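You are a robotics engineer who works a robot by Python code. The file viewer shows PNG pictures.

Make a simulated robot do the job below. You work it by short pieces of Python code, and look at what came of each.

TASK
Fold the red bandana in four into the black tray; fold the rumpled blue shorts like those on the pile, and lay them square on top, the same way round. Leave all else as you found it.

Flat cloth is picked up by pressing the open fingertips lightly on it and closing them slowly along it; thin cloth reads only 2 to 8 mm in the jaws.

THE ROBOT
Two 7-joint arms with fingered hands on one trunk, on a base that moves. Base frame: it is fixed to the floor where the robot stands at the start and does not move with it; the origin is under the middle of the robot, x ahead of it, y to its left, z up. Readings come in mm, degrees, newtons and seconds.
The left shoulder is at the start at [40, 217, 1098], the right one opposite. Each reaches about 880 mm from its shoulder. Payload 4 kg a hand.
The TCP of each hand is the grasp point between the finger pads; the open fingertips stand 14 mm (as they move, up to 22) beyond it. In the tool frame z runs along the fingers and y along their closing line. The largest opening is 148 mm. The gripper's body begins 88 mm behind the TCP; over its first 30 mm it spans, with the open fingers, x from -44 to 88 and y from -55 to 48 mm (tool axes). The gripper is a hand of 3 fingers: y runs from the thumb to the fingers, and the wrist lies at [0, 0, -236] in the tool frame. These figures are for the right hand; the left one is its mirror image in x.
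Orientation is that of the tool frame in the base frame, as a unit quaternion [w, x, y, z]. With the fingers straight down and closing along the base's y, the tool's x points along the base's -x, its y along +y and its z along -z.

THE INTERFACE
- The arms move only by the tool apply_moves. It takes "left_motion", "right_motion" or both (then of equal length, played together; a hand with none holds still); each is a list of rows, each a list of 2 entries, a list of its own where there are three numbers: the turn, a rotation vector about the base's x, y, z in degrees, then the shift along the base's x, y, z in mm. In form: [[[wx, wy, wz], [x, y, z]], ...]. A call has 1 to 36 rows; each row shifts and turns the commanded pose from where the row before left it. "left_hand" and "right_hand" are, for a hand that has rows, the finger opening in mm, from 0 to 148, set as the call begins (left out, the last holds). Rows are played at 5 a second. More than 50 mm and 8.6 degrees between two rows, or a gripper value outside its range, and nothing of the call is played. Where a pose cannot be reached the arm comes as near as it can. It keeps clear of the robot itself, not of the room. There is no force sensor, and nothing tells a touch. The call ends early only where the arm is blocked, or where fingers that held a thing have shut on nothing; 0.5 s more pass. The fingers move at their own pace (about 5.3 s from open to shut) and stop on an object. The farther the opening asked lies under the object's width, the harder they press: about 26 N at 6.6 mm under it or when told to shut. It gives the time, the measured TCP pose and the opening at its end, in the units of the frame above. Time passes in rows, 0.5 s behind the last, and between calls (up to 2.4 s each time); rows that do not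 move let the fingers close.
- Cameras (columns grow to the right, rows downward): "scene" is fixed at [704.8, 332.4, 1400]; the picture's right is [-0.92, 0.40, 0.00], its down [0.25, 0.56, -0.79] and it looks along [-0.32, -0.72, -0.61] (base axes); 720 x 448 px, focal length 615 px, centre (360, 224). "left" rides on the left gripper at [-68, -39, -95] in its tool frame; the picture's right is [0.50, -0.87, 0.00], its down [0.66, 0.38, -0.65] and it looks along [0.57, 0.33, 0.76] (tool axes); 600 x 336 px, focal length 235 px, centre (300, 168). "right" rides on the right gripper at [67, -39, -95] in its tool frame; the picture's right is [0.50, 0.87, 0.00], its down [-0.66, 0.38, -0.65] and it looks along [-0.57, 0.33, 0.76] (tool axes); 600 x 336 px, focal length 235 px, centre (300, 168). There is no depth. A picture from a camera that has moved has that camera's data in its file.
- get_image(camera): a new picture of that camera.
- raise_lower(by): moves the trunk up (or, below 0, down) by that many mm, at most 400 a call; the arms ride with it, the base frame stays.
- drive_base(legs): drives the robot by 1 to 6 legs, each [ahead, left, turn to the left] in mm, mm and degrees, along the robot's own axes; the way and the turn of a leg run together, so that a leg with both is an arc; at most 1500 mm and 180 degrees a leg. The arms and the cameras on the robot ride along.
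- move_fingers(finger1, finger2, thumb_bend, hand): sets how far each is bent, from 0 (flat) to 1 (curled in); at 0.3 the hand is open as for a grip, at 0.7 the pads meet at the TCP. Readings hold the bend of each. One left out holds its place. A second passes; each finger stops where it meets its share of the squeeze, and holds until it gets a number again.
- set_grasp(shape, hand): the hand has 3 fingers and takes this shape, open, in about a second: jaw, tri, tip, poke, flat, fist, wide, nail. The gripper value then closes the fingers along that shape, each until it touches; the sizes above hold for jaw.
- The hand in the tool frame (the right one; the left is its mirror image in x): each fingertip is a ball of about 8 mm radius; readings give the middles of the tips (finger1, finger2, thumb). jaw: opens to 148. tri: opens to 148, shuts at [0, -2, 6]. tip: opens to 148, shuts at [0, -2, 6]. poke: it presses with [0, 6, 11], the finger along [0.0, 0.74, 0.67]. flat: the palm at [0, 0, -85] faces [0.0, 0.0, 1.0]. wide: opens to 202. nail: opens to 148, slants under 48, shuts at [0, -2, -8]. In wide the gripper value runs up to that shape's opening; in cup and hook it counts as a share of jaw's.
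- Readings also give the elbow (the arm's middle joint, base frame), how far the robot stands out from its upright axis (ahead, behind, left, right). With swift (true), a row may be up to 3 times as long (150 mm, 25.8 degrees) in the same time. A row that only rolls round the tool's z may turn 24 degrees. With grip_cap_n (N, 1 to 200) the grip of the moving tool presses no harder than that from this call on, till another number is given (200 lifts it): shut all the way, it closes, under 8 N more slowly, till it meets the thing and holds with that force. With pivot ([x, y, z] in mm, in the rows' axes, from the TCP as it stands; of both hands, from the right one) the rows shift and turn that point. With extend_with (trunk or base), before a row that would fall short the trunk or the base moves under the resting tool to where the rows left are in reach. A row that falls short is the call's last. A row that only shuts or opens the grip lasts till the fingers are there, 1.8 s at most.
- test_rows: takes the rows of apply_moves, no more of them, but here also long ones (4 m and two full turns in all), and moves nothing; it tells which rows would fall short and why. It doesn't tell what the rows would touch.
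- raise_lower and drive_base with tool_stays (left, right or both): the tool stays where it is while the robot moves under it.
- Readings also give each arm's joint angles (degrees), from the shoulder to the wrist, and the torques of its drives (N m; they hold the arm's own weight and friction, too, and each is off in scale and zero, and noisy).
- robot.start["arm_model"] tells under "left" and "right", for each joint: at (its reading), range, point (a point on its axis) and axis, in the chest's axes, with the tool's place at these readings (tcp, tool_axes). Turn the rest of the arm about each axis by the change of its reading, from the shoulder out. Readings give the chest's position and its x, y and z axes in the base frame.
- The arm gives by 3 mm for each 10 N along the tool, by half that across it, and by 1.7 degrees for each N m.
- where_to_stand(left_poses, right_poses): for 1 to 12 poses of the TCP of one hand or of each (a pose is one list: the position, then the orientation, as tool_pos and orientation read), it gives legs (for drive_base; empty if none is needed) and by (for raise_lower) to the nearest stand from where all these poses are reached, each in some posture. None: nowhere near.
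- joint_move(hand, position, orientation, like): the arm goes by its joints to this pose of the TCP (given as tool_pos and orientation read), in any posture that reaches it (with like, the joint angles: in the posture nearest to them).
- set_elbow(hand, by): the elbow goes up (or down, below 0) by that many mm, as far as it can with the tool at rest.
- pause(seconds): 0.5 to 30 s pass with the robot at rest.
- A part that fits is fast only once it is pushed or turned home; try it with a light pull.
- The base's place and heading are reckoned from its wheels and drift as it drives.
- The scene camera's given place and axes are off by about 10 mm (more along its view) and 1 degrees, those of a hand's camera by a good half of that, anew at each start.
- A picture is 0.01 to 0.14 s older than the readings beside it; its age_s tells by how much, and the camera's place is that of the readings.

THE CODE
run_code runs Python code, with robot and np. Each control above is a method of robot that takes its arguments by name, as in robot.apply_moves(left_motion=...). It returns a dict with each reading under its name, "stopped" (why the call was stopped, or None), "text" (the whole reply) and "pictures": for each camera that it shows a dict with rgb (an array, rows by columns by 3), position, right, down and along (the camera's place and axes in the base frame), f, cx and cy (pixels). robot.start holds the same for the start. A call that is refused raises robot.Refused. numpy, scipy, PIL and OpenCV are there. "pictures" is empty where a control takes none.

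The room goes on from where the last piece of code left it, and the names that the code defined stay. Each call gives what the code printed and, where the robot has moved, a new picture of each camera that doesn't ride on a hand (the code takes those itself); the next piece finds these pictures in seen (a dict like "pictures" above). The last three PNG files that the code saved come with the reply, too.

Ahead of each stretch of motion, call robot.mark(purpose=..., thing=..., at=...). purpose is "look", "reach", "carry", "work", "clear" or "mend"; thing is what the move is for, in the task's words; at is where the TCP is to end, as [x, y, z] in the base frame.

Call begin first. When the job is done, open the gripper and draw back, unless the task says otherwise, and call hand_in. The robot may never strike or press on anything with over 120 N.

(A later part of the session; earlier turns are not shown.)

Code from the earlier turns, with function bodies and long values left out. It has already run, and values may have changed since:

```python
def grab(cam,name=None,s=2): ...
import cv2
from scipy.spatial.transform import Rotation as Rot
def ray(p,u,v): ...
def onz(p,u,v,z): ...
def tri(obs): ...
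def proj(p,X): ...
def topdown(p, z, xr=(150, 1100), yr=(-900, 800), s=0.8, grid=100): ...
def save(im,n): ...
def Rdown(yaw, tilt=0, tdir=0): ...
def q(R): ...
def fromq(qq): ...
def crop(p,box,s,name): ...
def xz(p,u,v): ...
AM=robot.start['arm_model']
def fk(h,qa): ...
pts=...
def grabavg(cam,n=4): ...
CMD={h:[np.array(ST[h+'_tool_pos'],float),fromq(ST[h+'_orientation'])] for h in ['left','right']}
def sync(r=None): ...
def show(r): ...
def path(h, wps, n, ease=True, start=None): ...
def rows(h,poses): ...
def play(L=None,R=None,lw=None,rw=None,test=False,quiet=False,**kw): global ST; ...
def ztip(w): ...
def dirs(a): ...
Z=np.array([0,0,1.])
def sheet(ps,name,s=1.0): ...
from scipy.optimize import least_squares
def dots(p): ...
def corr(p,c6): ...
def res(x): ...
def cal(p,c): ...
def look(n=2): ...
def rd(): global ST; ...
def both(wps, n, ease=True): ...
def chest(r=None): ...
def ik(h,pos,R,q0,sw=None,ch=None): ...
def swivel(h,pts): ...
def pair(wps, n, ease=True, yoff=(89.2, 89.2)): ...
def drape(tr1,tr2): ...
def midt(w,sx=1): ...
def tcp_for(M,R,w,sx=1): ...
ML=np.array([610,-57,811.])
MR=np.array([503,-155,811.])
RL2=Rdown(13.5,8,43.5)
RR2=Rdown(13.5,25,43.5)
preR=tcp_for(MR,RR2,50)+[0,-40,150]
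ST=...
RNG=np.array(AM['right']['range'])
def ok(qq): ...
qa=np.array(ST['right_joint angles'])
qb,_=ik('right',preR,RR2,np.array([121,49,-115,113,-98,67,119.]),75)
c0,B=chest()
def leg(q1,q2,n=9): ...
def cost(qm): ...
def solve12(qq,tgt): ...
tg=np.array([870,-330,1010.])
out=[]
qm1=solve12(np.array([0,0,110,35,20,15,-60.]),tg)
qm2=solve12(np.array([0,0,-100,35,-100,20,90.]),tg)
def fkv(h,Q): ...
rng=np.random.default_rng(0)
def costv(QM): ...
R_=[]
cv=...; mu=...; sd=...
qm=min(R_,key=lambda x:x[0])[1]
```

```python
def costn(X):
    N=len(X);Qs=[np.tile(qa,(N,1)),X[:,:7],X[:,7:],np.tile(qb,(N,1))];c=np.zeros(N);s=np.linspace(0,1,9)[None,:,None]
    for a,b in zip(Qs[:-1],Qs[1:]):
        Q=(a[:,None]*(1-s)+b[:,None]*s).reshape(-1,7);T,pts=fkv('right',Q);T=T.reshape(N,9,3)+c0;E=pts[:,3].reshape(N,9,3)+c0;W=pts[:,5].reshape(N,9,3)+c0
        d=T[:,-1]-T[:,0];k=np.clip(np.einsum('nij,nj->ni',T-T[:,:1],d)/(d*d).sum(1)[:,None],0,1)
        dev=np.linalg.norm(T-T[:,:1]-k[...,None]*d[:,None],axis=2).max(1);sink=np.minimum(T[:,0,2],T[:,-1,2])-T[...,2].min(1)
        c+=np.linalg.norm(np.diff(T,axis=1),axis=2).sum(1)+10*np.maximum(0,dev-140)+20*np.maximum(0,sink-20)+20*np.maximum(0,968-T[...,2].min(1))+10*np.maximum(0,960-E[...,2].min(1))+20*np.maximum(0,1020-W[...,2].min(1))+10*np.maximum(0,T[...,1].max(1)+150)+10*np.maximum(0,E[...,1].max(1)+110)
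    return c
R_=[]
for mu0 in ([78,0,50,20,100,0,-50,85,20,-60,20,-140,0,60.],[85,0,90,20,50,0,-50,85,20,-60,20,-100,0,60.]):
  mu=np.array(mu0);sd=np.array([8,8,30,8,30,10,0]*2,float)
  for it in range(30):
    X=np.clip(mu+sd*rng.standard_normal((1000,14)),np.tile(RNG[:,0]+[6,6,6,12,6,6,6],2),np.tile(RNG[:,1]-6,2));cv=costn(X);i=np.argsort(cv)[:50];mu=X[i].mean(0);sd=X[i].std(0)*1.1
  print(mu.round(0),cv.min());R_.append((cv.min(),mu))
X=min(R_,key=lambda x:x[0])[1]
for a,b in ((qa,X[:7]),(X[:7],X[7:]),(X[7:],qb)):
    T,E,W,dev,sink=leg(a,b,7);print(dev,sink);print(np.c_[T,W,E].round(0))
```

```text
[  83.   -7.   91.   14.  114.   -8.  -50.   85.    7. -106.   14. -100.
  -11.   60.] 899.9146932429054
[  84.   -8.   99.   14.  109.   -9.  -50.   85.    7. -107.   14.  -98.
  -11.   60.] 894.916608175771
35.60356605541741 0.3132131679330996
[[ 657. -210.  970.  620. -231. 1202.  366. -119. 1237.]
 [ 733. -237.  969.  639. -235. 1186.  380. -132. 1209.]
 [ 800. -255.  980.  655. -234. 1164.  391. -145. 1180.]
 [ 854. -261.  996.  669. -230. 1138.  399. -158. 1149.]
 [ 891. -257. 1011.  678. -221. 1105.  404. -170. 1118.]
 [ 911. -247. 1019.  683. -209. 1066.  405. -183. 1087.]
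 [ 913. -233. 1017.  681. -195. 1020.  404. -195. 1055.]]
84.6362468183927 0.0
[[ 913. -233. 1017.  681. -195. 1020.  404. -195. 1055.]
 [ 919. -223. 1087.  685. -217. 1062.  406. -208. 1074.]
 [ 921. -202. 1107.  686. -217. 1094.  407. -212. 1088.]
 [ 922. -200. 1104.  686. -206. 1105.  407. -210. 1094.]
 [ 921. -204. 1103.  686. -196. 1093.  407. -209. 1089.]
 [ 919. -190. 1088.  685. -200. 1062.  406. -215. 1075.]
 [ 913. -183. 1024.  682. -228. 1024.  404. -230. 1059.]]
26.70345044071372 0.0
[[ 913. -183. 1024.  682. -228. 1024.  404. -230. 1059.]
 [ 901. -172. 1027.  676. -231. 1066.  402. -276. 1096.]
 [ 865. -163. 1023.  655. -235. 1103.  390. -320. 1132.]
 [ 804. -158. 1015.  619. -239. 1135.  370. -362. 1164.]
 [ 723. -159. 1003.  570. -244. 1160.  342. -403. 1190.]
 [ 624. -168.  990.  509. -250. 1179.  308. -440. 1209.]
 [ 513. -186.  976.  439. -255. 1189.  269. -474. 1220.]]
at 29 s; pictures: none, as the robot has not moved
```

```python
def jm(h,qq,pull=0):
    global ST
    c,B=chest();p,Rm,pts=fk(h,np.array(qq,float));d=p-pts[1];p=p-pull*d/np.linalg.norm(d)
    P=B@p+c;Rr=Rot.from_matrix(B@Rm)
    r=robot.joint_move(hand=h,position=[float(x) for x in P],orientation=q(Rr),like=[float(x) for x in qq]);ST=r;CMD[h]=[P,Rr];show(r);return r
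robot.mark(purpose='reach',thing='red bandana',at=[float(x) for x in preR])
try:
    jm('right',[87,-10,99,21,109,-12,-130],2)
except robot.Refused as e: print('refused',e)
```

```text
t 32.3 stopped None base [-0.0, -2.1, -0.1] chest [6.2, 0.1, 1098.7]
left [489.8, 46.1, 961.7] err [-1.7  1.4  1.7] rot [ 0.   0.1 -0.1] w 61.4 [0.54, 0.54, 0.54] tips [[-32.6, 18.4, 6.0], [32.5, 19.5, 5.4], [0.0, -37.6, 5.4]]
   q [102.4, 19.0, -89.2, 94.2, -116.4, 115.1, 81.7] tau [18.73, -0.94, 6.15, -1.97, -0.04, 0.04, 0.01] elb [387.0, 307.0, 1176.0]
right [911.0, -263.8, 1062.1] err [ 3.9  0.5 -0.2] rot [-0.1  0.   0. ] w 62.5 [0.54, 0.54, 0.53] tips [[32.3, 18.8, 5.0], [-32.9, 18.7, 6.4], [0.0, -37.7, 4.9]]
   q [88.2, -12.6, 101.9, 27.0, 88.1, -12.4, -111.4] tau [19.27, -0.27, -5.31, -1.57, -0.24, -0.7, 0.11] elb [402.0, -165.0, 1082.0]
at 32 s; pictures: scene
```

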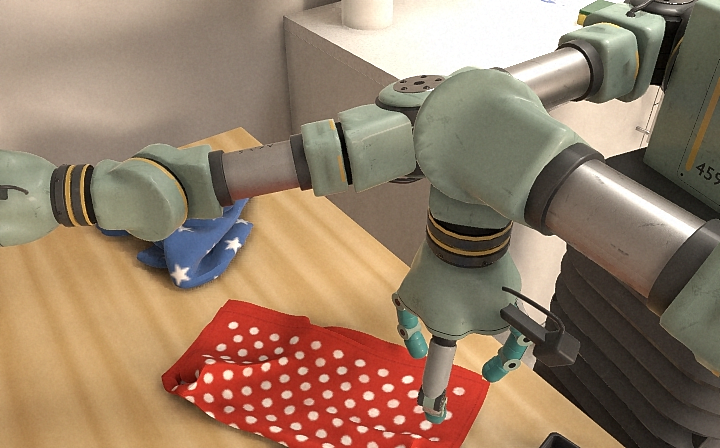

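```python
Px=look(2)
qa=np.array(ST['right_joint angles']);qm2=np.array([86,10,-105,24,-100,-12,140.])
T,E,W,dev,sink=leg(qa,qm2,7);print(dev,sink);print(np.c_[T,W,E].round(0))
try:
    jm('right',qm2,2)
    Py=look(2)
    r=robot.joint_move(hand='right',position=[float(x) for x in preR],orientation=q(RR2),like=[121,49,-115,113,-98,67,119])
    ST=r;CMD['right']=[preR.copy(),RR2];show(r)
except robot.Refused as e: print('refused',e)
P5=look(2)
sheet([Px['right'],Py['right'],P5['left'],P5['right']],'a',1.3)
```

```text
184.35186920719073 0.0
[[ 906. -263. 1071.  678. -202. 1055.  403. -164. 1083.]
 [ 907. -261. 1182.  680. -235. 1126.  406. -186. 1098.]
 [ 905. -229. 1233.  676. -227. 1178.  406. -199. 1109.]
 [ 904. -197. 1243.  674. -197. 1192.  407. -206. 1112.]
 [ 905. -163. 1222.  677. -171. 1163.  407. -213. 1104.]
 [ 906. -131. 1153.  680. -173. 1100.  407. -226. 1087.]
 [ 902. -142. 1026.  678. -215. 1027.  404. -250. 1067.]]
t 39.1 stopped None base [-0.0, -2.1, -0.1] chest [6.2, -0.3, 1097.1]
left [489.8, 45.4, 961.6] err [-1.7  0.7  1.6] rot [ 0.   0.1 -0.1] w 61.4 [0.54, 0.54, 0.54] tips [[-32.6, 18.4, 6.0], [32.5, 19.5, 5.4], [0.0, -37.6, 5.4]]
   q [101.9, 18.9, -88.2, 94.1, -117.4, 116.3, 81.2] tau [18.71, -0.83, 6.05, -1.8, -0.01, 0.04, 0.03] elb [388.0, 306.0, 1172.0]
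right [904.4, -143.2, 1021.7] err [ 3.9 -0.7 -0.5] rot [ 0.1 -0.1  0.2] w 62.5 [0.54, 0.54, 0.53] tips [[32.3, 18.8, 5.0], [-32.9, 18.7, 6.4], [0.0, -37.7, 4.9]]
   q [85.5, 12.1, -98.2, 28.4, -95.5, -9.5, 127.5] tau [20.03, -0.7, 2.05, -1.09, -0.15, -0.62, 0.05] elb [402.0, -264.0, 1065.0]
t 43.2 stopped None base [-0.0, -2.1, -0.1] chest [5.0, -1.1, 1097.3]
left [489.7, 44.7, 961.6] err [-1.8  0.   1.6] rot [ 0.   0.1 -0.1] w 61.4 [0.54, 0.54, 0.54] tips [[-32.6, 18.4, 6.0], [32.5, 19.5, 5.4], [0.0, -37.6, 5.4]]
   q [101.8, 18.8, -88.3, 93.9, -117.4, 116.3, 81.0] tau [18.82, -0.53, 6.0, -1.62, -0.02, 0.06, 0.0] elb [388.0, 306.0, 1172.0]
right [512.1, -186.7, 973.7] err [ 0.1 -0.2  0.3] rot [-0.1  0.   0. ] w 62.3 [0.54, 0.54, 0.53] tips [[32.3, 18.8, 5.0], [-32.9, 18.7, 6.4], [0.0, -37.7, 4.9]]
   q [122.3, 49.0, -116.6, 114.1, -97.7, 66.7, 119.9] tau [10.9, -5.06, 5.48, -2.23, -0.23, -0.23, 0.1] elb [267.0, -475.0, 1226.0]
at 43 s; pictures: scene, a.png
```

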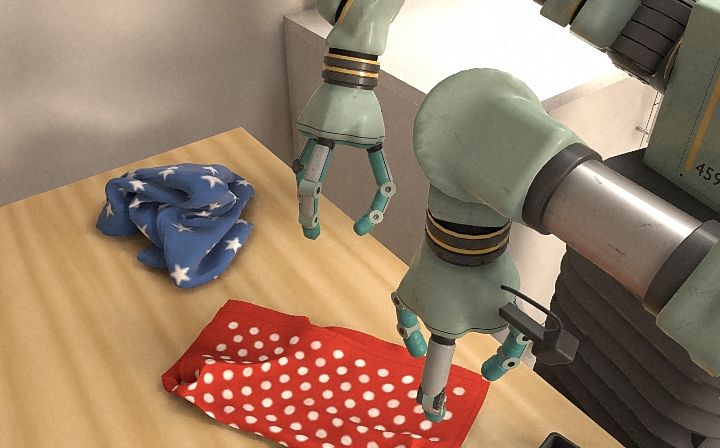

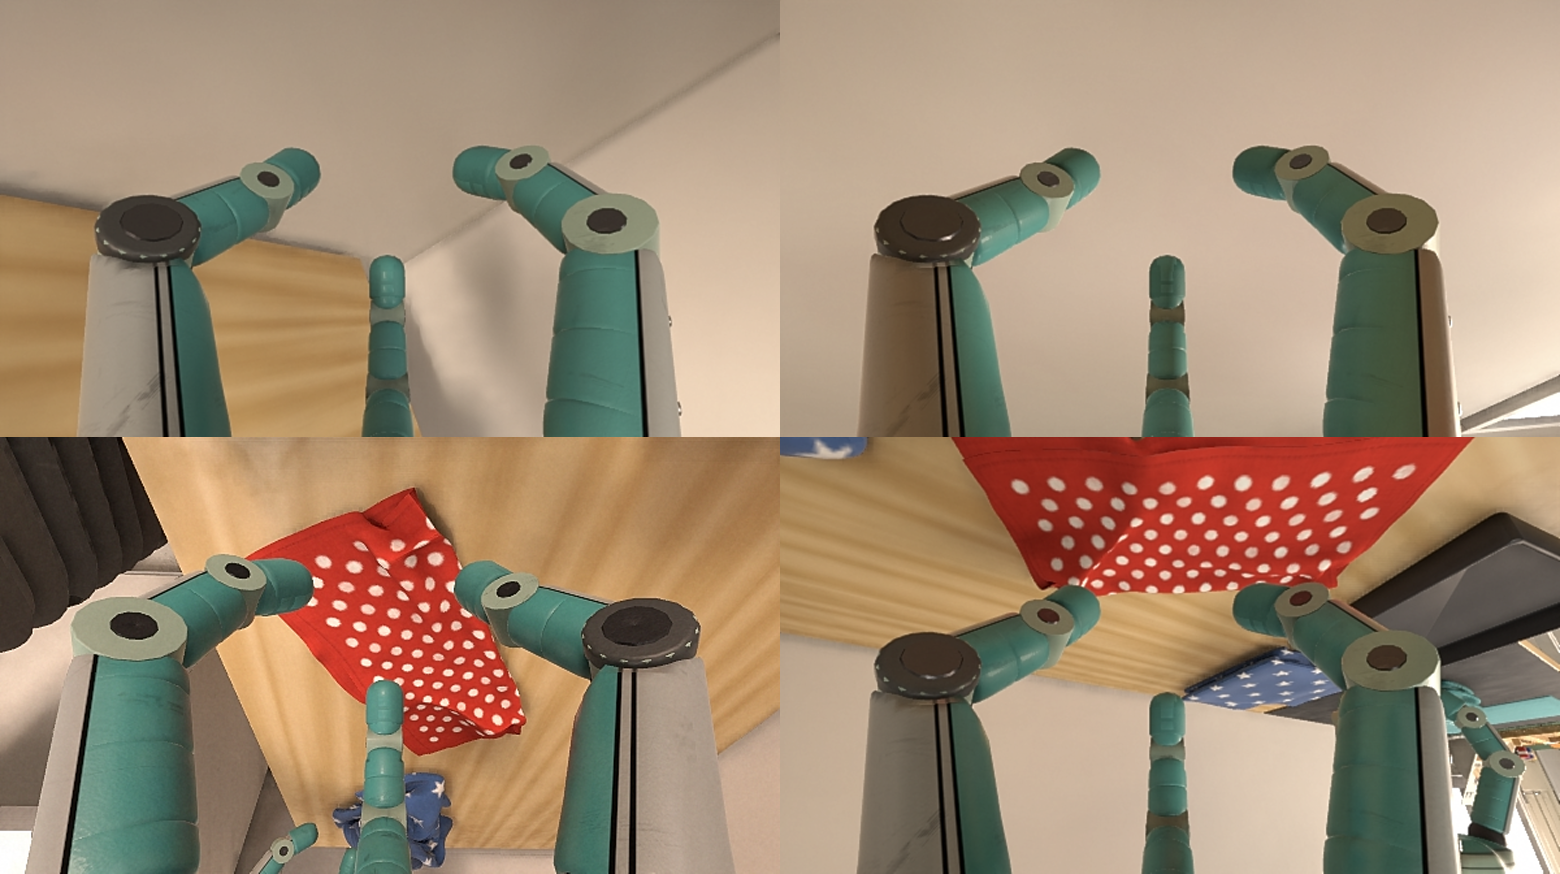

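```python
gl=tcp_for(ML,RL2,50);gr=tcp_for(MR,RR2,50)
L=path('left',[(0.6,gl+[-25,25,85],None),(1,gl+Z*18,RL2)],17)
R=path('right',[(0.6,gr+[0,-12,70],None),(1,gr+Z*12,RR2)],17)
r=play(L,R,test=True)
if 'every row' in r['text']:
    robot.mark(purpose='reach',thing='red bandana',at=[float(x) for x in gl])
    play(L,R,lw=50,rw=50)
    P5=look(3)
def tips(h,r=None):
    r=r or ST;return fromq(r[h+'_orientation']).apply(np.array(r[h+'_fingertips']))+np.array(r[h+'_tool_pos'])
def marked(p,pts,s=2,col=(0,255,0)):
    im=cv2.resize(p['rgb'],None,fx=s,fy=s,interpolation=cv2.INTER_CUBIC);uv,d=proj(p,np.array(pts))
    for (u,v),dd in zip(uv,d):
        if dd>0: cv2.drawMarker(im,(int(u*s),int(v*s)),col,0,9,1)
    return im
pts=[[t[0],t[1],803] for h in ('left','right') for t in tips(h)];print(np.round(pts))
save(np.vstack([marked(P5['left'],pts),marked(P5['right'],pts)]),'a');save(marked(P5['scene'],pts),'b')
```

```text
left_motion 17 max step 16.2 9.1
right_motion 17 max step 10.7 0.0
every row is in reach
left fingertips at the last pose, as now bent (base frame): [[648.0, -19.0, 838.0], [584.0, -34.0, 830.0], [629.0, -82.0, 831.0]]
right fingertips at the last pose, as now bent (base frame): [[478.0, -133.0, 823.0], [539.0, -121.0, 846.0], [524.0, -181.0, 823.0]]
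Traceback (most recent call last):
  File "code34", line 8, in <module>
    play(L,R,lw=50,rw=50)
    ~~~~^^^^^^^^^^^^^^^^^
  File "code8", line 42, in play
    r=robot.apply_moves(**a,**kw);ST=r
Refused: row 7 steps farther than a row can; nothing moved
at 43 s; pictures: scene
```

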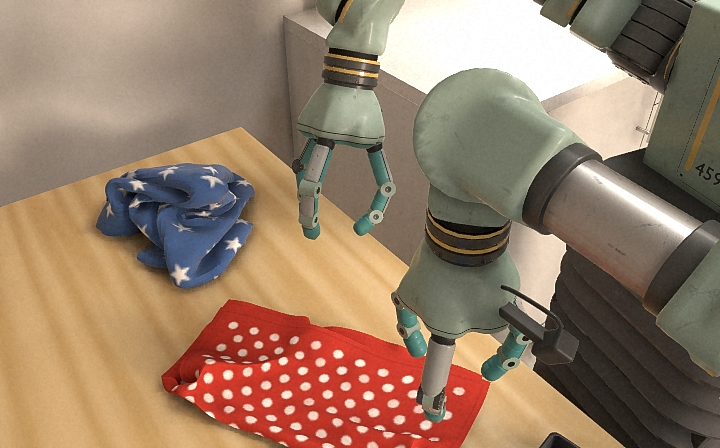

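```python
L=path('left',[(0.6,gl+[-25,25,85],None),(1,gl+Z*18,RL2)],19)
R=path('right',[(0.6,gr+[0,-12,70],None),(1,gr+Z*12,RR2)],19)
robot.mark(purpose='reach',thing='red bandana',at=[float(x) for x in gl])
play(L,R,lw=50,rw=50)
P5=look(3)
def tips(h,r=None):
    r=r or ST;return fromq(r[h+'_orientation']).apply(np.array(r[h+'_fingertips']))+np.array(r[h+'_tool_pos'])
def marked(p,pts,s=2,col=(0,255,0)):
    im=cv2.resize(p['rgb'],None,fx=s,fy=s,interpolation=cv2.INTER_CUBIC);uv,d=proj(p,np.array(pts))
    for (u,v),dd in zip(uv,d):
        if dd>0: cv2.drawMarker(im,(int(u*s),int(v*s)),col,0,9,1)
    return im
pts=[[t[0],t[1],803] for h in ('left','right') for t in tips(h)];print(np.round(pts))
save(np.vstack([marked(P5['left'],pts),marked(P5['right'],pts)]),'a');save(marked(P5['scene'],pts),'b')
```

```text
t 47.6 stopped None base [-0.0, -2.1, -0.1] chest [5.5, -1.7, 1096.9]
left [620.5, -47.2, 838.7] err [-0.7 -0.9  1.5] rot [-0.1 -0.  -0. ] w 50.0 [0.57, 0.57, 0.56] tips [[-28.2, 15.8, 6.3], [27.7, 16.7, 5.5], [-0.4, -32.2, 5.8]]
   q [94.5, -9.6, -108.9, 43.4, -109.9, 96.2, -53.5] tau [20.7, -0.39, 3.17, -2.54, -0.13, 0.06, -0.04] elb [395.0, 127.0, 1116.0]
right [512.1, -146.2, 836.0] err [0.1 0.3 0.6] rot [-0.1 -0.1  0. ] w 50.0 [0.57, 0.57, 0.56] tips [[28.4, 16.6, 5.7], [-26.9, 15.6, 6.2], [0.1, -32.9, 5.9]]
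   q [104.7, 42.9, -119.3, 116.4, -118.8, 54.6, 141.1] tau [12.23, -1.67, 5.09, -0.52, -0.33, -0.22, 0.04] elb [320.0, -446.0, 1156.0]
[[ 645.  -25.  803.]
 [ 590.  -37.  803.]
 [ 629.  -78.  803.]
 [ 483. -134.  803.]
 [ 534. -125.  803.]
 [ 523. -175.  803.]]
at 48 s; pictures: scene, a.png, b.png
```

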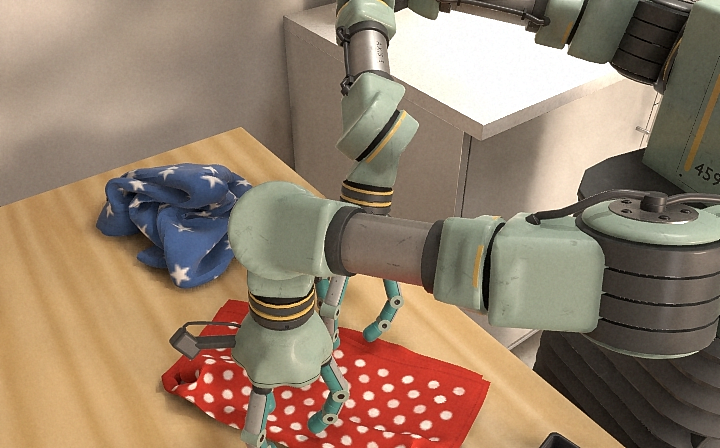

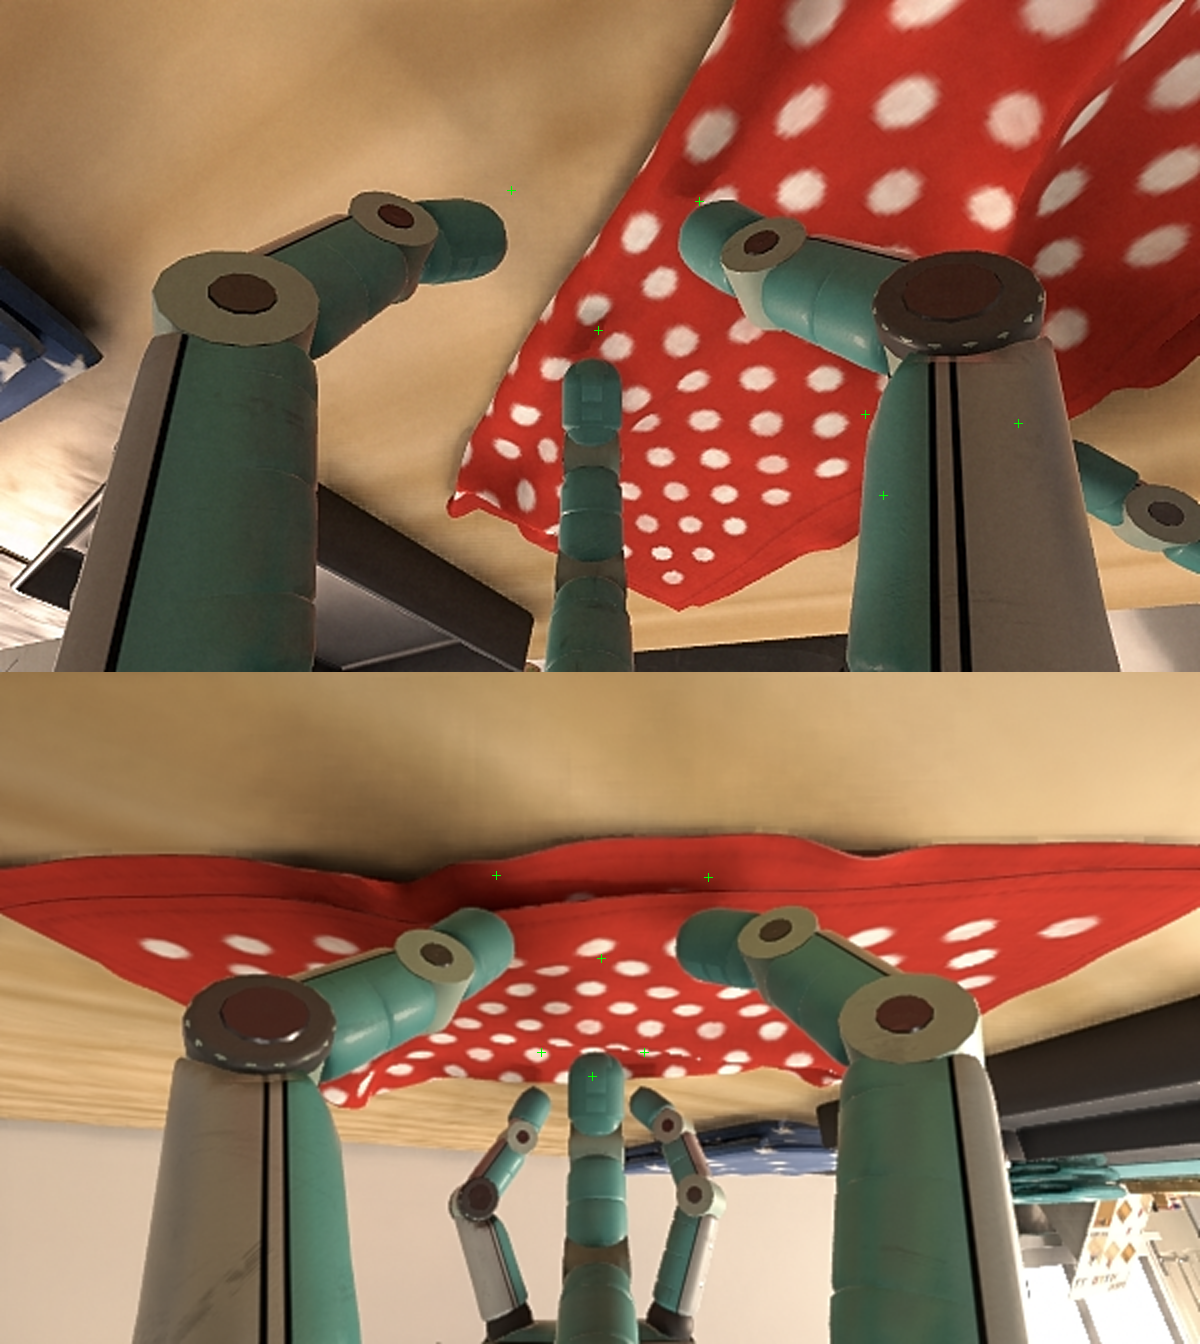

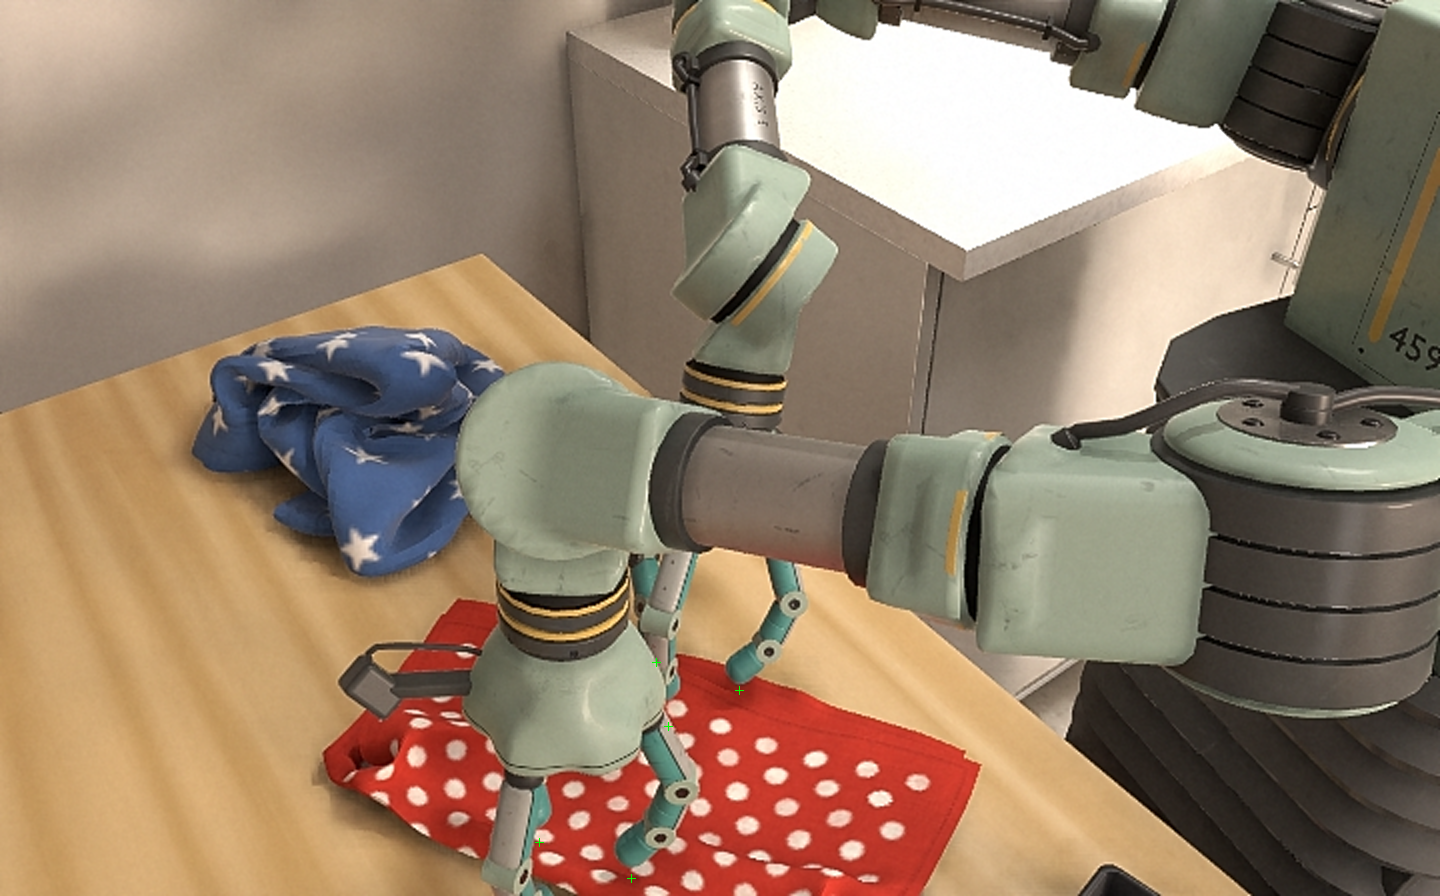

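```python
ML=np.array([610.5,-56,807.5]);MR=np.array([503.5,-154.5,808.])
play(path('left',[(1,tcp_for(ML,RL2,50))],4),path('right',[(1,tcp_for(MR,RR2,50))],4))
robot.mark(purpose='work',thing='red bandana',at=[float(x) for x in tcp_for(ML,RL2,0)])
ws=[max(0,50-5.6*(i+2)) for i in range(12)]
play([(tcp_for(ML,RL2,w),RL2) for w in ws],[(tcp_for(MR,RR2,w),RR2) for w in ws],lw=0,rw=0)
print(tips('left').round(1),tips('right').round(1))
P6=look(2);sheet([P6['left'],P6['right']],'a',1.3)
```

```text
t 49.0 stopped None base [-0.0, -2.1, -0.1] chest [4.9, -1.8, 1096.9]
left [620.8, -46.3, 818.2] err [-0.9 -1.   2.5] rot [-0.1 -0.1 -0. ] w 50.4 [0.57, 0.57, 0.56] tips [[-28.2, 15.8, 6.3], [27.7, 16.7, 5.5], [-0.4, -32.2, 5.8]]
   q [92.3, -9.9, -109.3, 42.5, -110.3, 94.3, -52.9] tau [19.64, 0.04, 3.3, -2.41, -0.15, -0.08, -0.04] elb [395.0, 126.0, 1102.0]
right [512.7, -145.9, 822.6] err [0.2 0.1 2.2] rot [-0.3 -0.2 -0.1] w 50.4 [0.57, 0.57, 0.56] tips [[28.4, 16.6, 5.7], [-26.9, 15.6, 6.2], [0.1, -32.9, 5.9]]
   q [102.7, 42.5, -119.3, 115.8, -121.1, 54.0, 142.2] tau [10.97, -2.98, 3.84, -0.19, -0.01, -0.04, 0.14] elb [323.0, -444.0, 1146.0]
t 51.9 stopped None base [-0.0, -2.1, -0.1] chest [4.3, -1.7, 1096.9]
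left [611.6, -54.1, 817.1] err [-1.2 -0.3  3.1] rot [-0.1 -0.1 -0. ] w 0.0 [0.71, 0.69, 0.69] tips [[-2.0, 6.8, 5.6], [7.8, 5.6, 6.0], [-0.6, -9.8, 6.0]]
   q [92.5, -9.9, -109.2, 45.0, -110.7, 94.1, -50.3] tau [18.28, 0.14, 2.57, -2.05, -0.18, -0.08, 0.05] elb [395.0, 126.0, 1103.0]
right [505.2, -153.7, 818.0] err [0.9 0.1 2.9] rot [-0.1 -0.3 -0. ] w 0.0 [0.7, 0.69, 0.7] tips [[2.9, 5.9, 6.7], [-6.5, 4.2, 8.0], [0.3, -8.0, 6.5]]
   q [102.1, 44.3, -119.6, 117.3, -122.5, 53.8, 142.5] tau [9.71, -2.38, 2.67, 0.26, 0.12, 0.23, 0.1] elb [317.0, -453.0, 1142.0]
[[612.5 -46.5 812.3]
 [603.4 -49.9 810.6]
 [615.1 -62.9 810.6]] [[ 503.1 -146.7  812.1]
 [ 512.5 -146.3  814. ]
 [ 509.1 -159.4  810.3]]
at 52 s; pictures: scene, a.png
```

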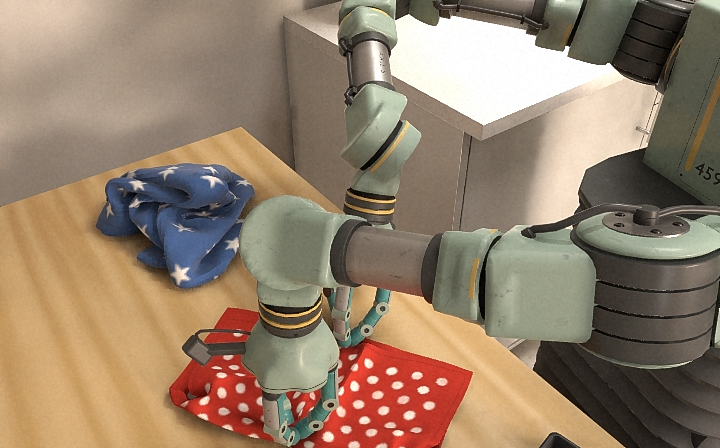

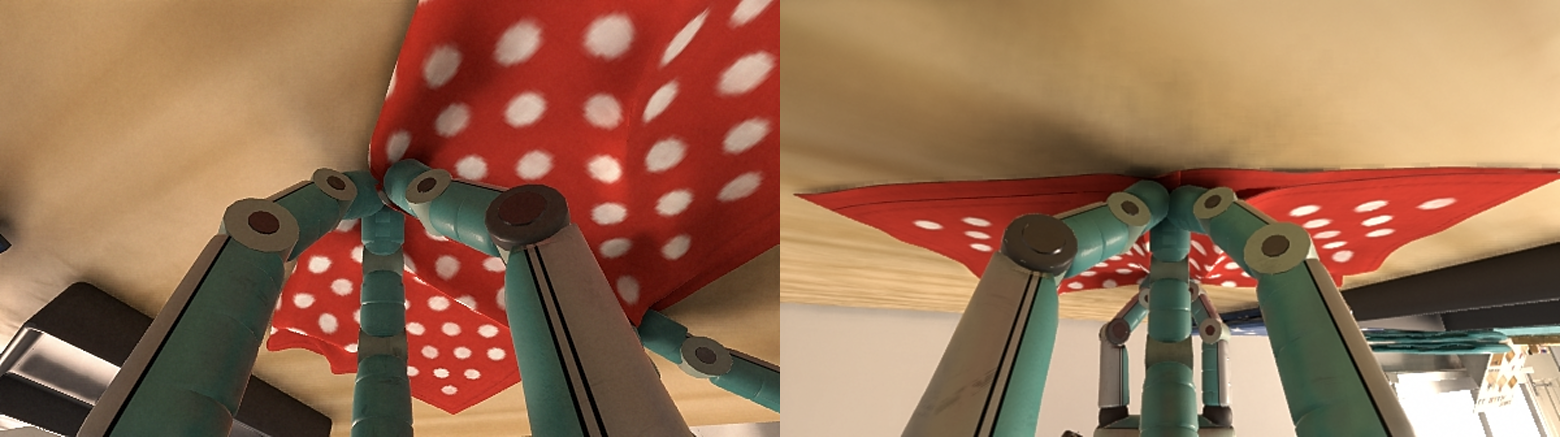

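```python
L,R=both([(1,Z*60)],6)
robot.mark(purpose='work',thing='red bandana',at=[float(x) for x in L[-1][0]])
play(L,R)
P6=look(2);sheet([P6['left'],P6['right']],'a',1.3)
```

```text
t 55.0 stopped None base [-0.0, -2.1, -0.1] chest [5.5, -1.8, 1096.6]
left [611.1, -52.7, 875.6] err [-1.7  1.1  1.6] rot [-0.1 -0.1 -0. ] w 0.0 [0.71, 0.69, 0.69] tips [[-2.0, 6.8, 5.6], [7.8, 5.6, 6.0], [-0.6, -9.8, 6.0]]
   q [98.8, -9.0, -108.5, 47.2, -108.5, 99.1, -52.5] tau [21.06, 0.66, 3.91, -2.43, -0.28, -0.16, 0.05] elb [394.0, 131.0, 1143.0]
right [504.7, -153.7, 875.5] err [0.4 0.1 0.4] rot [-0.1 -0.1  0. ] w 0.0 [0.7, 0.69, 0.7] tips [[3.7, 4.5, 7.5], [-5.6, 5.1, 9.8], [-0.3, -8.5, 7.4]]
   q [110.7, 44.8, -119.3, 118.7, -113.3, 57.0, 137.8] tau [11.99, -2.9, 5.1, -1.01, -0.31, -0.19, 0.06] elb [305.0, -455.0, 1182.0]
at 55 s; pictures: scene, a.png
```

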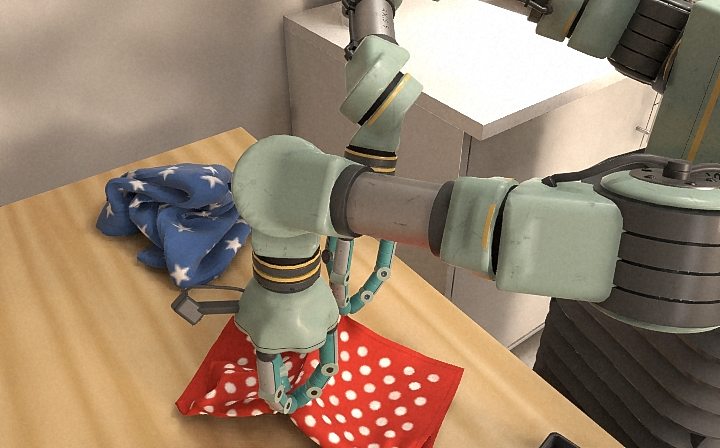

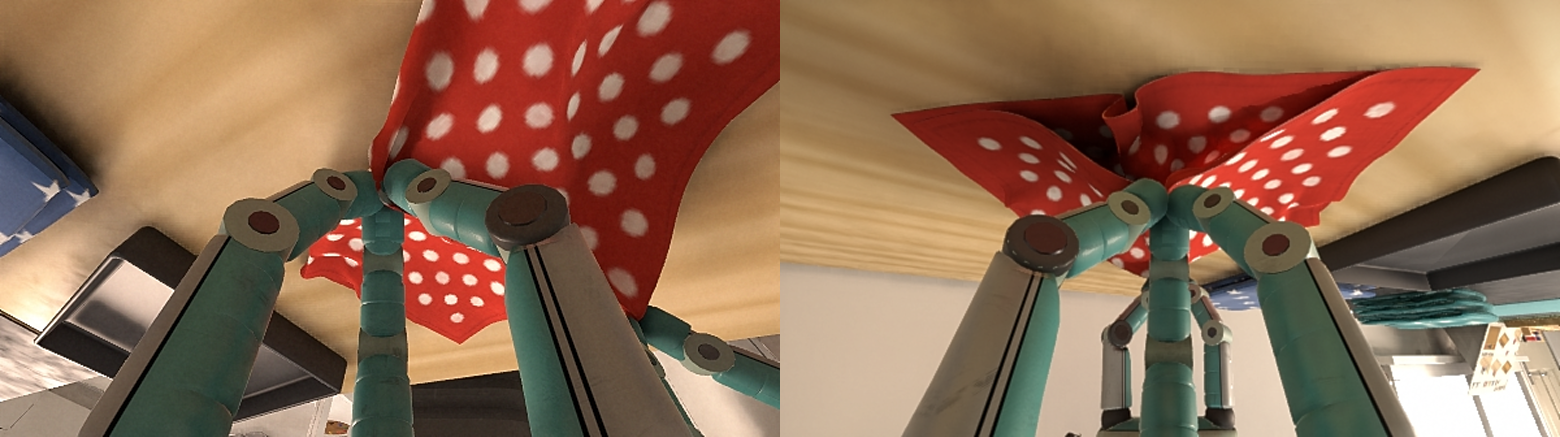

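```python
crop(P6['right'],(180,30,420,170),5,'b')
robot.mark(purpose='mend',thing='red bandana',at=[float(x) for x in tcp_for(MR,RR2,72)])
L,R=both([(1,-Z*50)],6)
play(L,R,quiet=True)
MR2=MR+dirs(43.5)[0]*2
R=path('right',[(1,tcp_for(MR2+Z*9,RR2,72))],12,ease=False)
play(None,R,rw=72)
P6=look(3);crop(P6['right'],(100,30,500,230),3,'a')
```

```text
t 59.9 stopped None base [-0.0, -2.1, -0.1] chest [5.6, -1.7, 1097.2]
left [610.7, -52.7, 825.2] err [-2.1  1.1  1.2] rot [ 0. -0. -0.] w 0.0 [0.71, 0.69, 0.69] tips [[-2.0, 6.8, 5.6], [7.8, 5.6, 6.0], [-0.6, -9.8, 6.0]]
   q [93.7, -9.3, -109.4, 46.7, -110.0, 94.5, -49.7] tau [20.95, -0.18, 3.6, -2.31, -0.15, -0.03, 0.02] elb [396.0, 130.0, 1111.0]
right [518.0, -140.8, 832.3] err [0.4 0.3 0.6] rot [-0.2  0.  -0.1] w 71.8 [0.5, 0.51, 0.51] tips [[38.0, 21.5, 6.4], [-39.0, 22.8, 6.5], [-0.2, -43.9, 6.8]]
   q [104.3, 41.5, -119.6, 114.9, -118.4, 53.7, 141.4] tau [12.81, -2.51, 5.43, -0.94, -0.24, -0.1, 0.03] elb [326.0, -439.0, 1155.0]
at 60 s; pictures: scene, b.png, a.png
```

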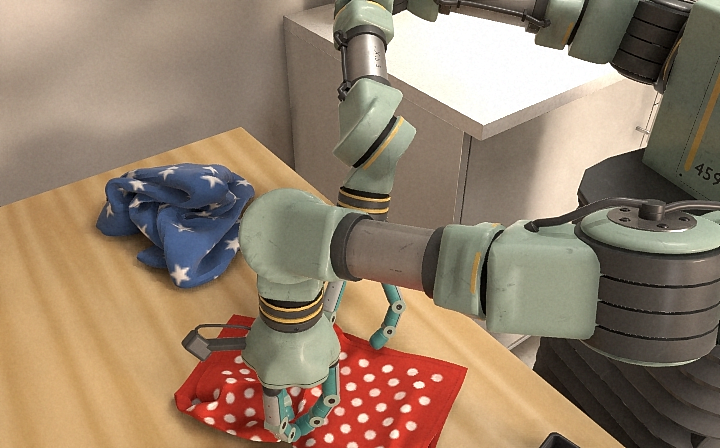

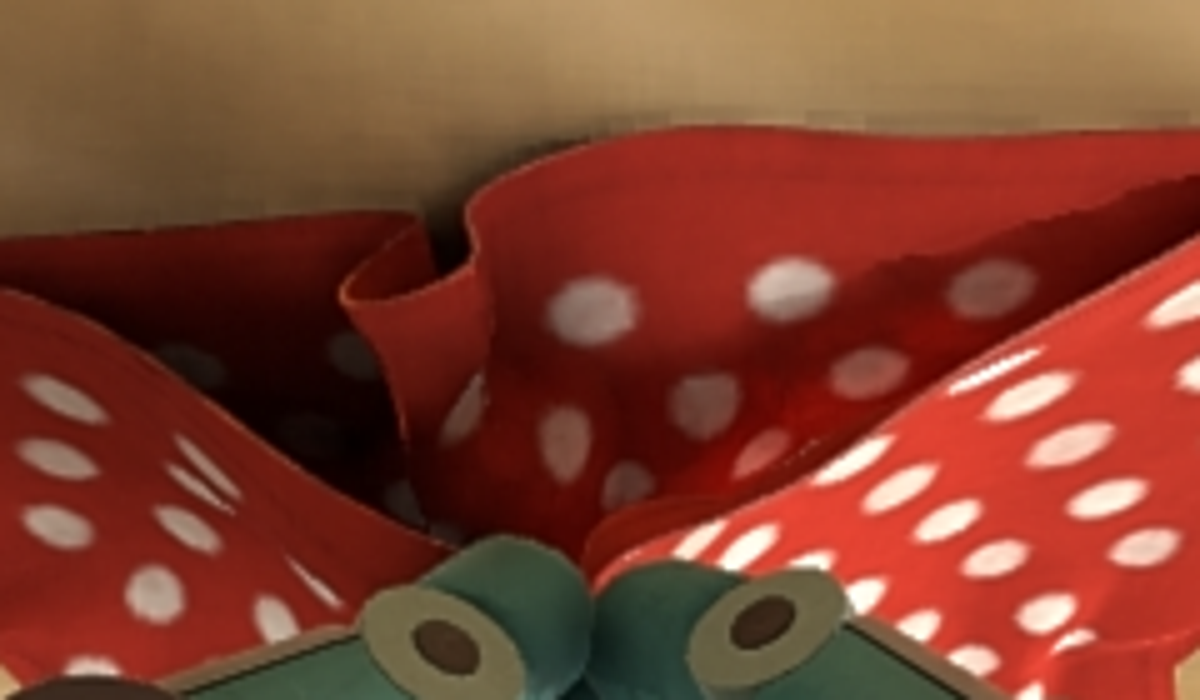

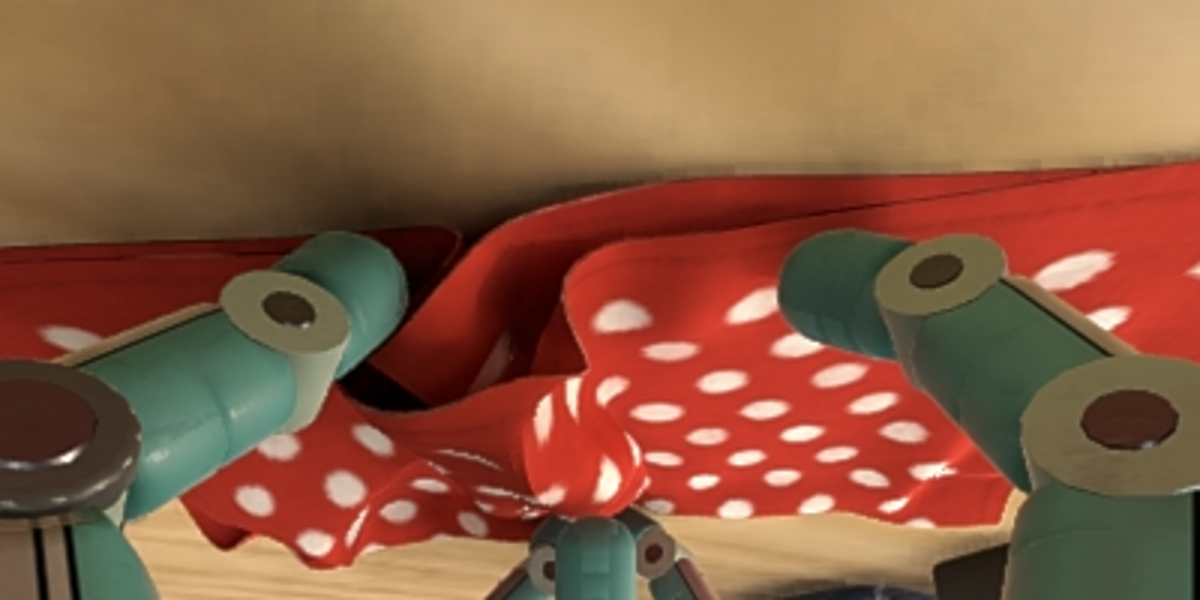

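```python
sa=dirs(133.5)[0];so=dirs(43.5)[0]
a=onz(P6['scene'],233,316,803);b=onz(P6['scene'],467,368,803);print(a,b,(a-MR)@sa,(b-MR)@sa,(a-MR)@so,(b-MR)@so)
print(tips('right').round(1),(tips('right')-MR)@sa,(tips('right')-MR)@so)
for u,v in [(460,235),(690,178),(200,240),(850,178),(850,205),(620,240)]:
    X=onz(P6['right'],u/3+100,v/3+30,803);print((u,v),((X-MR)@sa).round(),((X-MR)@so).round())
sheet([P6['left'],P6['right']],'a',1.3);crop(P6['scene'],(150,280,500,448),4,'b')
```

```text
[ 627.38977809 -248.60211617  803.        ] [390.36044494 -55.91891468 803.        ] -153.53935895692325 149.38832317356866 25.090847611870277 -14.209792429793566
[[ 479.5 -125.4  817.1]
 [ 549.6 -110.6  845.4]
 [ 531.9 -180.1  817. ]] [ 37.58746898   0.1353209  -38.15168038] [ 2.60550386 63.67217848  2.97089544]
(460, 235) -26.0 8.0
(690, 178) 13.0 -6.0
(200, 240) -72.0 10.0
(850, 178) 39.0 -6.0
(850, 205) 41.0 0.0
(620, 240) 3.0 9.0
at 60 s; pictures: a.png, b.png
```

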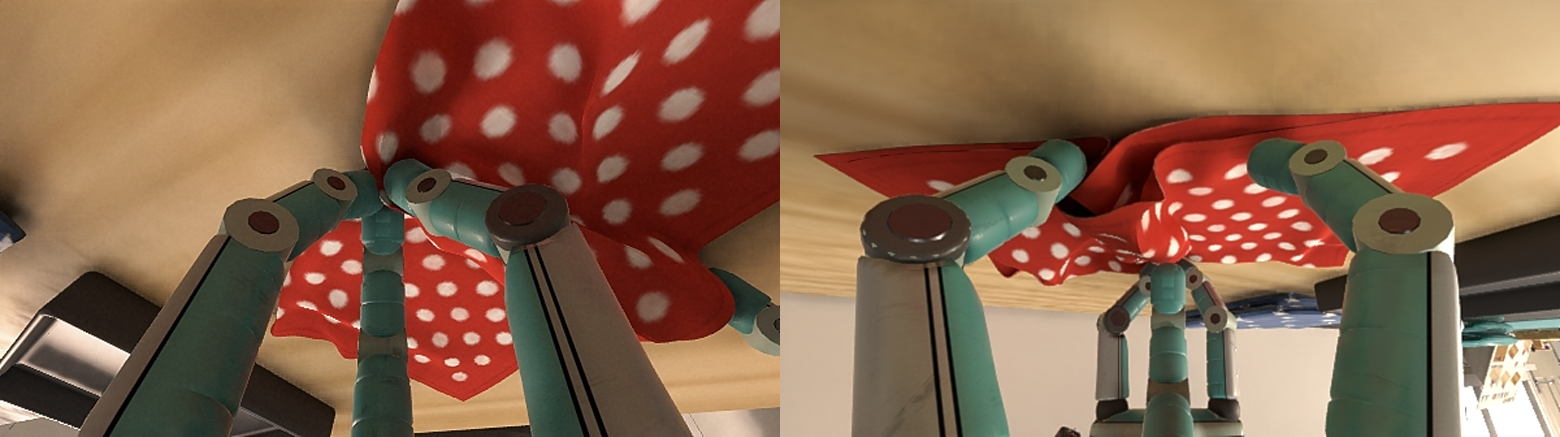

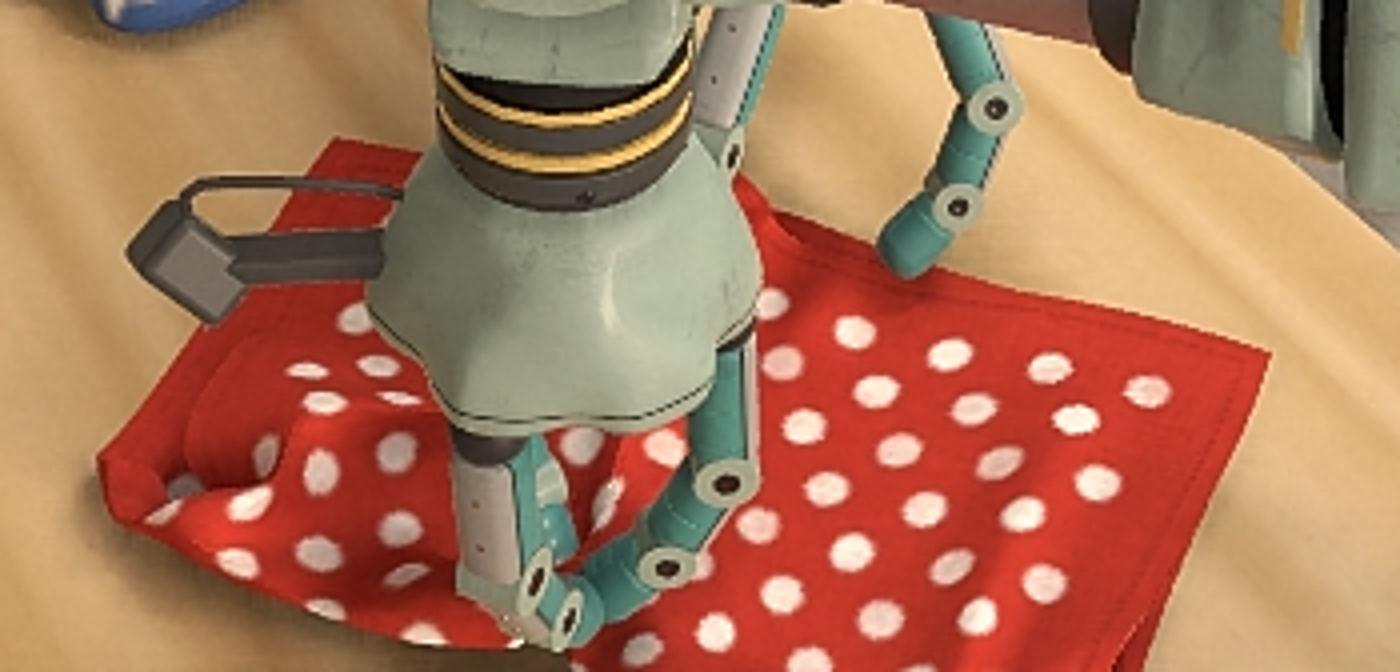

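```python
for ob in ([(P6['left'],563,228),(P6['right'],212,158)],[(P6['left'],560,245),(P6['right'],235,166)],[(P6['left'],520,262),(P6['right'],290,155)]):
    X,e=tri(ob);print(X,e,((X-MR)@sa).round(),((X-MR)@so).round())
for z in (812,820,828,836):
    X=onz(P6['right'],212,158,z);print(z,((X-MR)@sa).round(),((X-MR)@so).round())
crop(P6['left'],(400,130,600,300),5,'a')
```

```text
[ 545.2 -178.   829.7] [0.1, 0.1] -46.0 14.0
[ 537.6 -172.3  834.9] [3.3, 3.3] -36.0 12.0
[ 513.6 -160.6  831.8] [5.9, 5.9] -11.0 3.0
812 -60.0 49.0
820 -53.0 33.0
828 -47.0 17.0
836 -41.0 2.0
at 60 s; pictures: a.png
```

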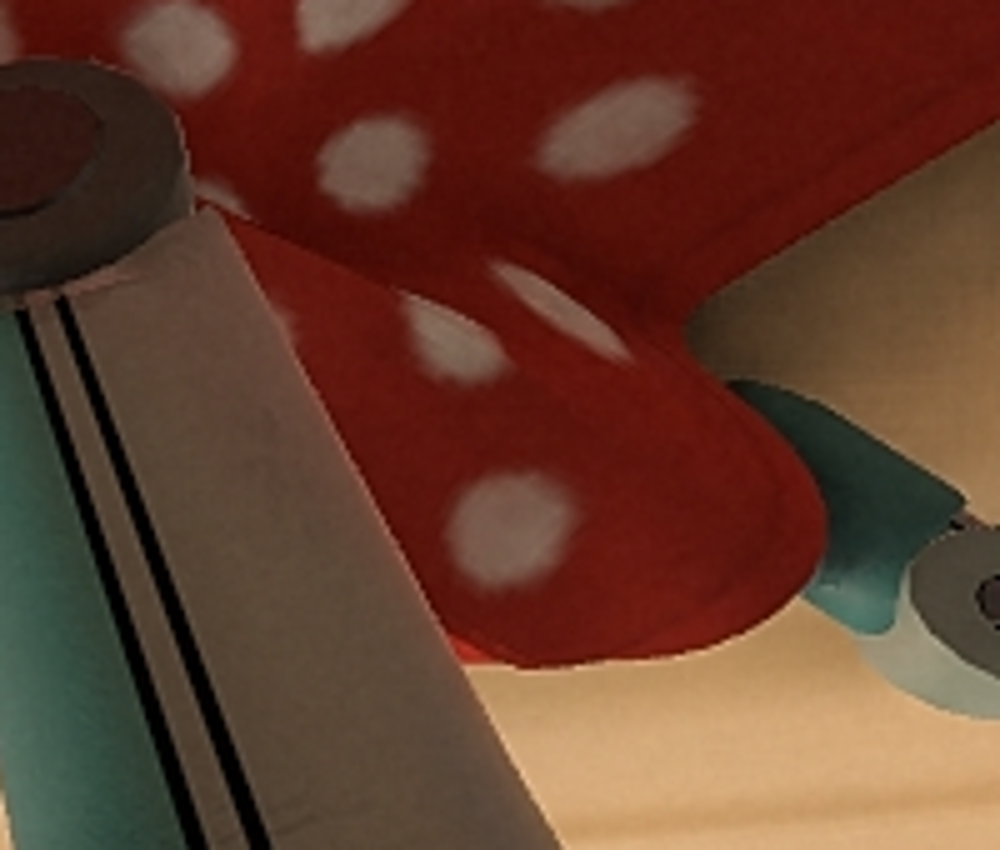

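```python
M3=MR-sa*10+so*25;M3[2]=817
M2=MR-sa*10+so*3;M2[2]=817
R=[(tcp_for(M2,RR2,80),RR2),(tcp_for(M2,RR2,90),RR2),(tcp_for(M2,RR2,90),RR2)]+[(tcp_for(M2+(M3-M2)*s,RR2,90),RR2) for s in (0.3,0.7,1)]
play(None,R,rw=90)
P6=look(2);crop(P6['right'],(100,30,500,230),3,'a')
M4=MR-sa*4+so*24;M4[2]=815
ws=[max(0,90-5.6*(i+2)) for i in range(18)]
robot.mark(purpose='mend',thing='red bandana',at=[float(x) for x in tcp_for(M4,RR2,0)])
play(None,[(tcp_for(M4+(M3-M4)*w/90,RR2,w),RR2) for w in ws],rw=0)
P6=look(2);sheet([P6['left'],P6['right']],'b',1.3)
```

```text
t 61.7 stopped None base [-0.0, -2.1, -0.1] chest [5.6, -1.6, 1097.2]
left [610.7, -52.6, 825.3] err [-2.1  1.2  1.3] rot [ 0.  -0.1 -0. ] w 0.0 [0.71, 0.69, 0.69] tips [[-2.0, 6.8, 5.6], [7.8, 5.6, 6.0], [-0.6, -9.8, 6.0]]
   q [93.7, -9.2, -109.4, 46.8, -110.0, 94.5, -49.7] tau [21.06, -0.59, 3.55, -2.37, -0.14, 0.0, 0.0] elb [396.0, 130.0, 1111.0]
right [544.4, -129.5, 834.4] err [0.3 0.3 0.8] rot [-0.2  0.  -0.1] w 90.2 [0.46, 0.46, 0.46] tips [[46.5, 25.9, 5.4], [-45.9, 26.3, 5.6], [0.4, -53.7, 6.4]]
   q [103.2, 38.3, -118.1, 108.6, -114.2, 53.5, 137.1] tau [13.35, -2.37, 5.55, -1.07, -0.22, -0.32, 0.0] elb [338.0, -422.0, 1154.0]
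t 65.5 stopped None base [-0.0, -2.1, -0.1] chest [5.4, -1.7, 1097.2]
left [609.7, -53.6, 825.2] err [-3.1  0.2  1.2] rot [-0.2  0.1 -0.2] w 0.0 [0.71, 0.69, 0.69] tips [[-2.0, 6.8, 5.6], [7.8, 5.6, 6.0], [-0.6, -9.8, 6.0]]
   q [93.7, -9.3, -109.4, 46.8, -109.9, 94.5, -49.7] tau [21.32, 1.09, 3.05, -3.37, -0.8, -0.17, 0.0] elb [396.0, 130.0, 1111.0]
right [525.6, -140.1, 824.3] err [1.1 0.  2.2] rot [-0.  -0.3 -0. ] w 0.0 [0.69, 0.71, 0.7] tips [[6.6, 8.0, 7.1], [-3.2, 9.2, 4.1], [-1.0, -5.9, 7.0]]
   q [102.4, 41.1, -118.7, 113.0, -118.9, 53.4, 140.4] tau [11.19, -1.4, 3.27, 0.04, 0.17, 0.52, 0.06] elb [329.0, -437.0, 1146.0]
at 66 s; pictures: scene, a.png, b.png
```

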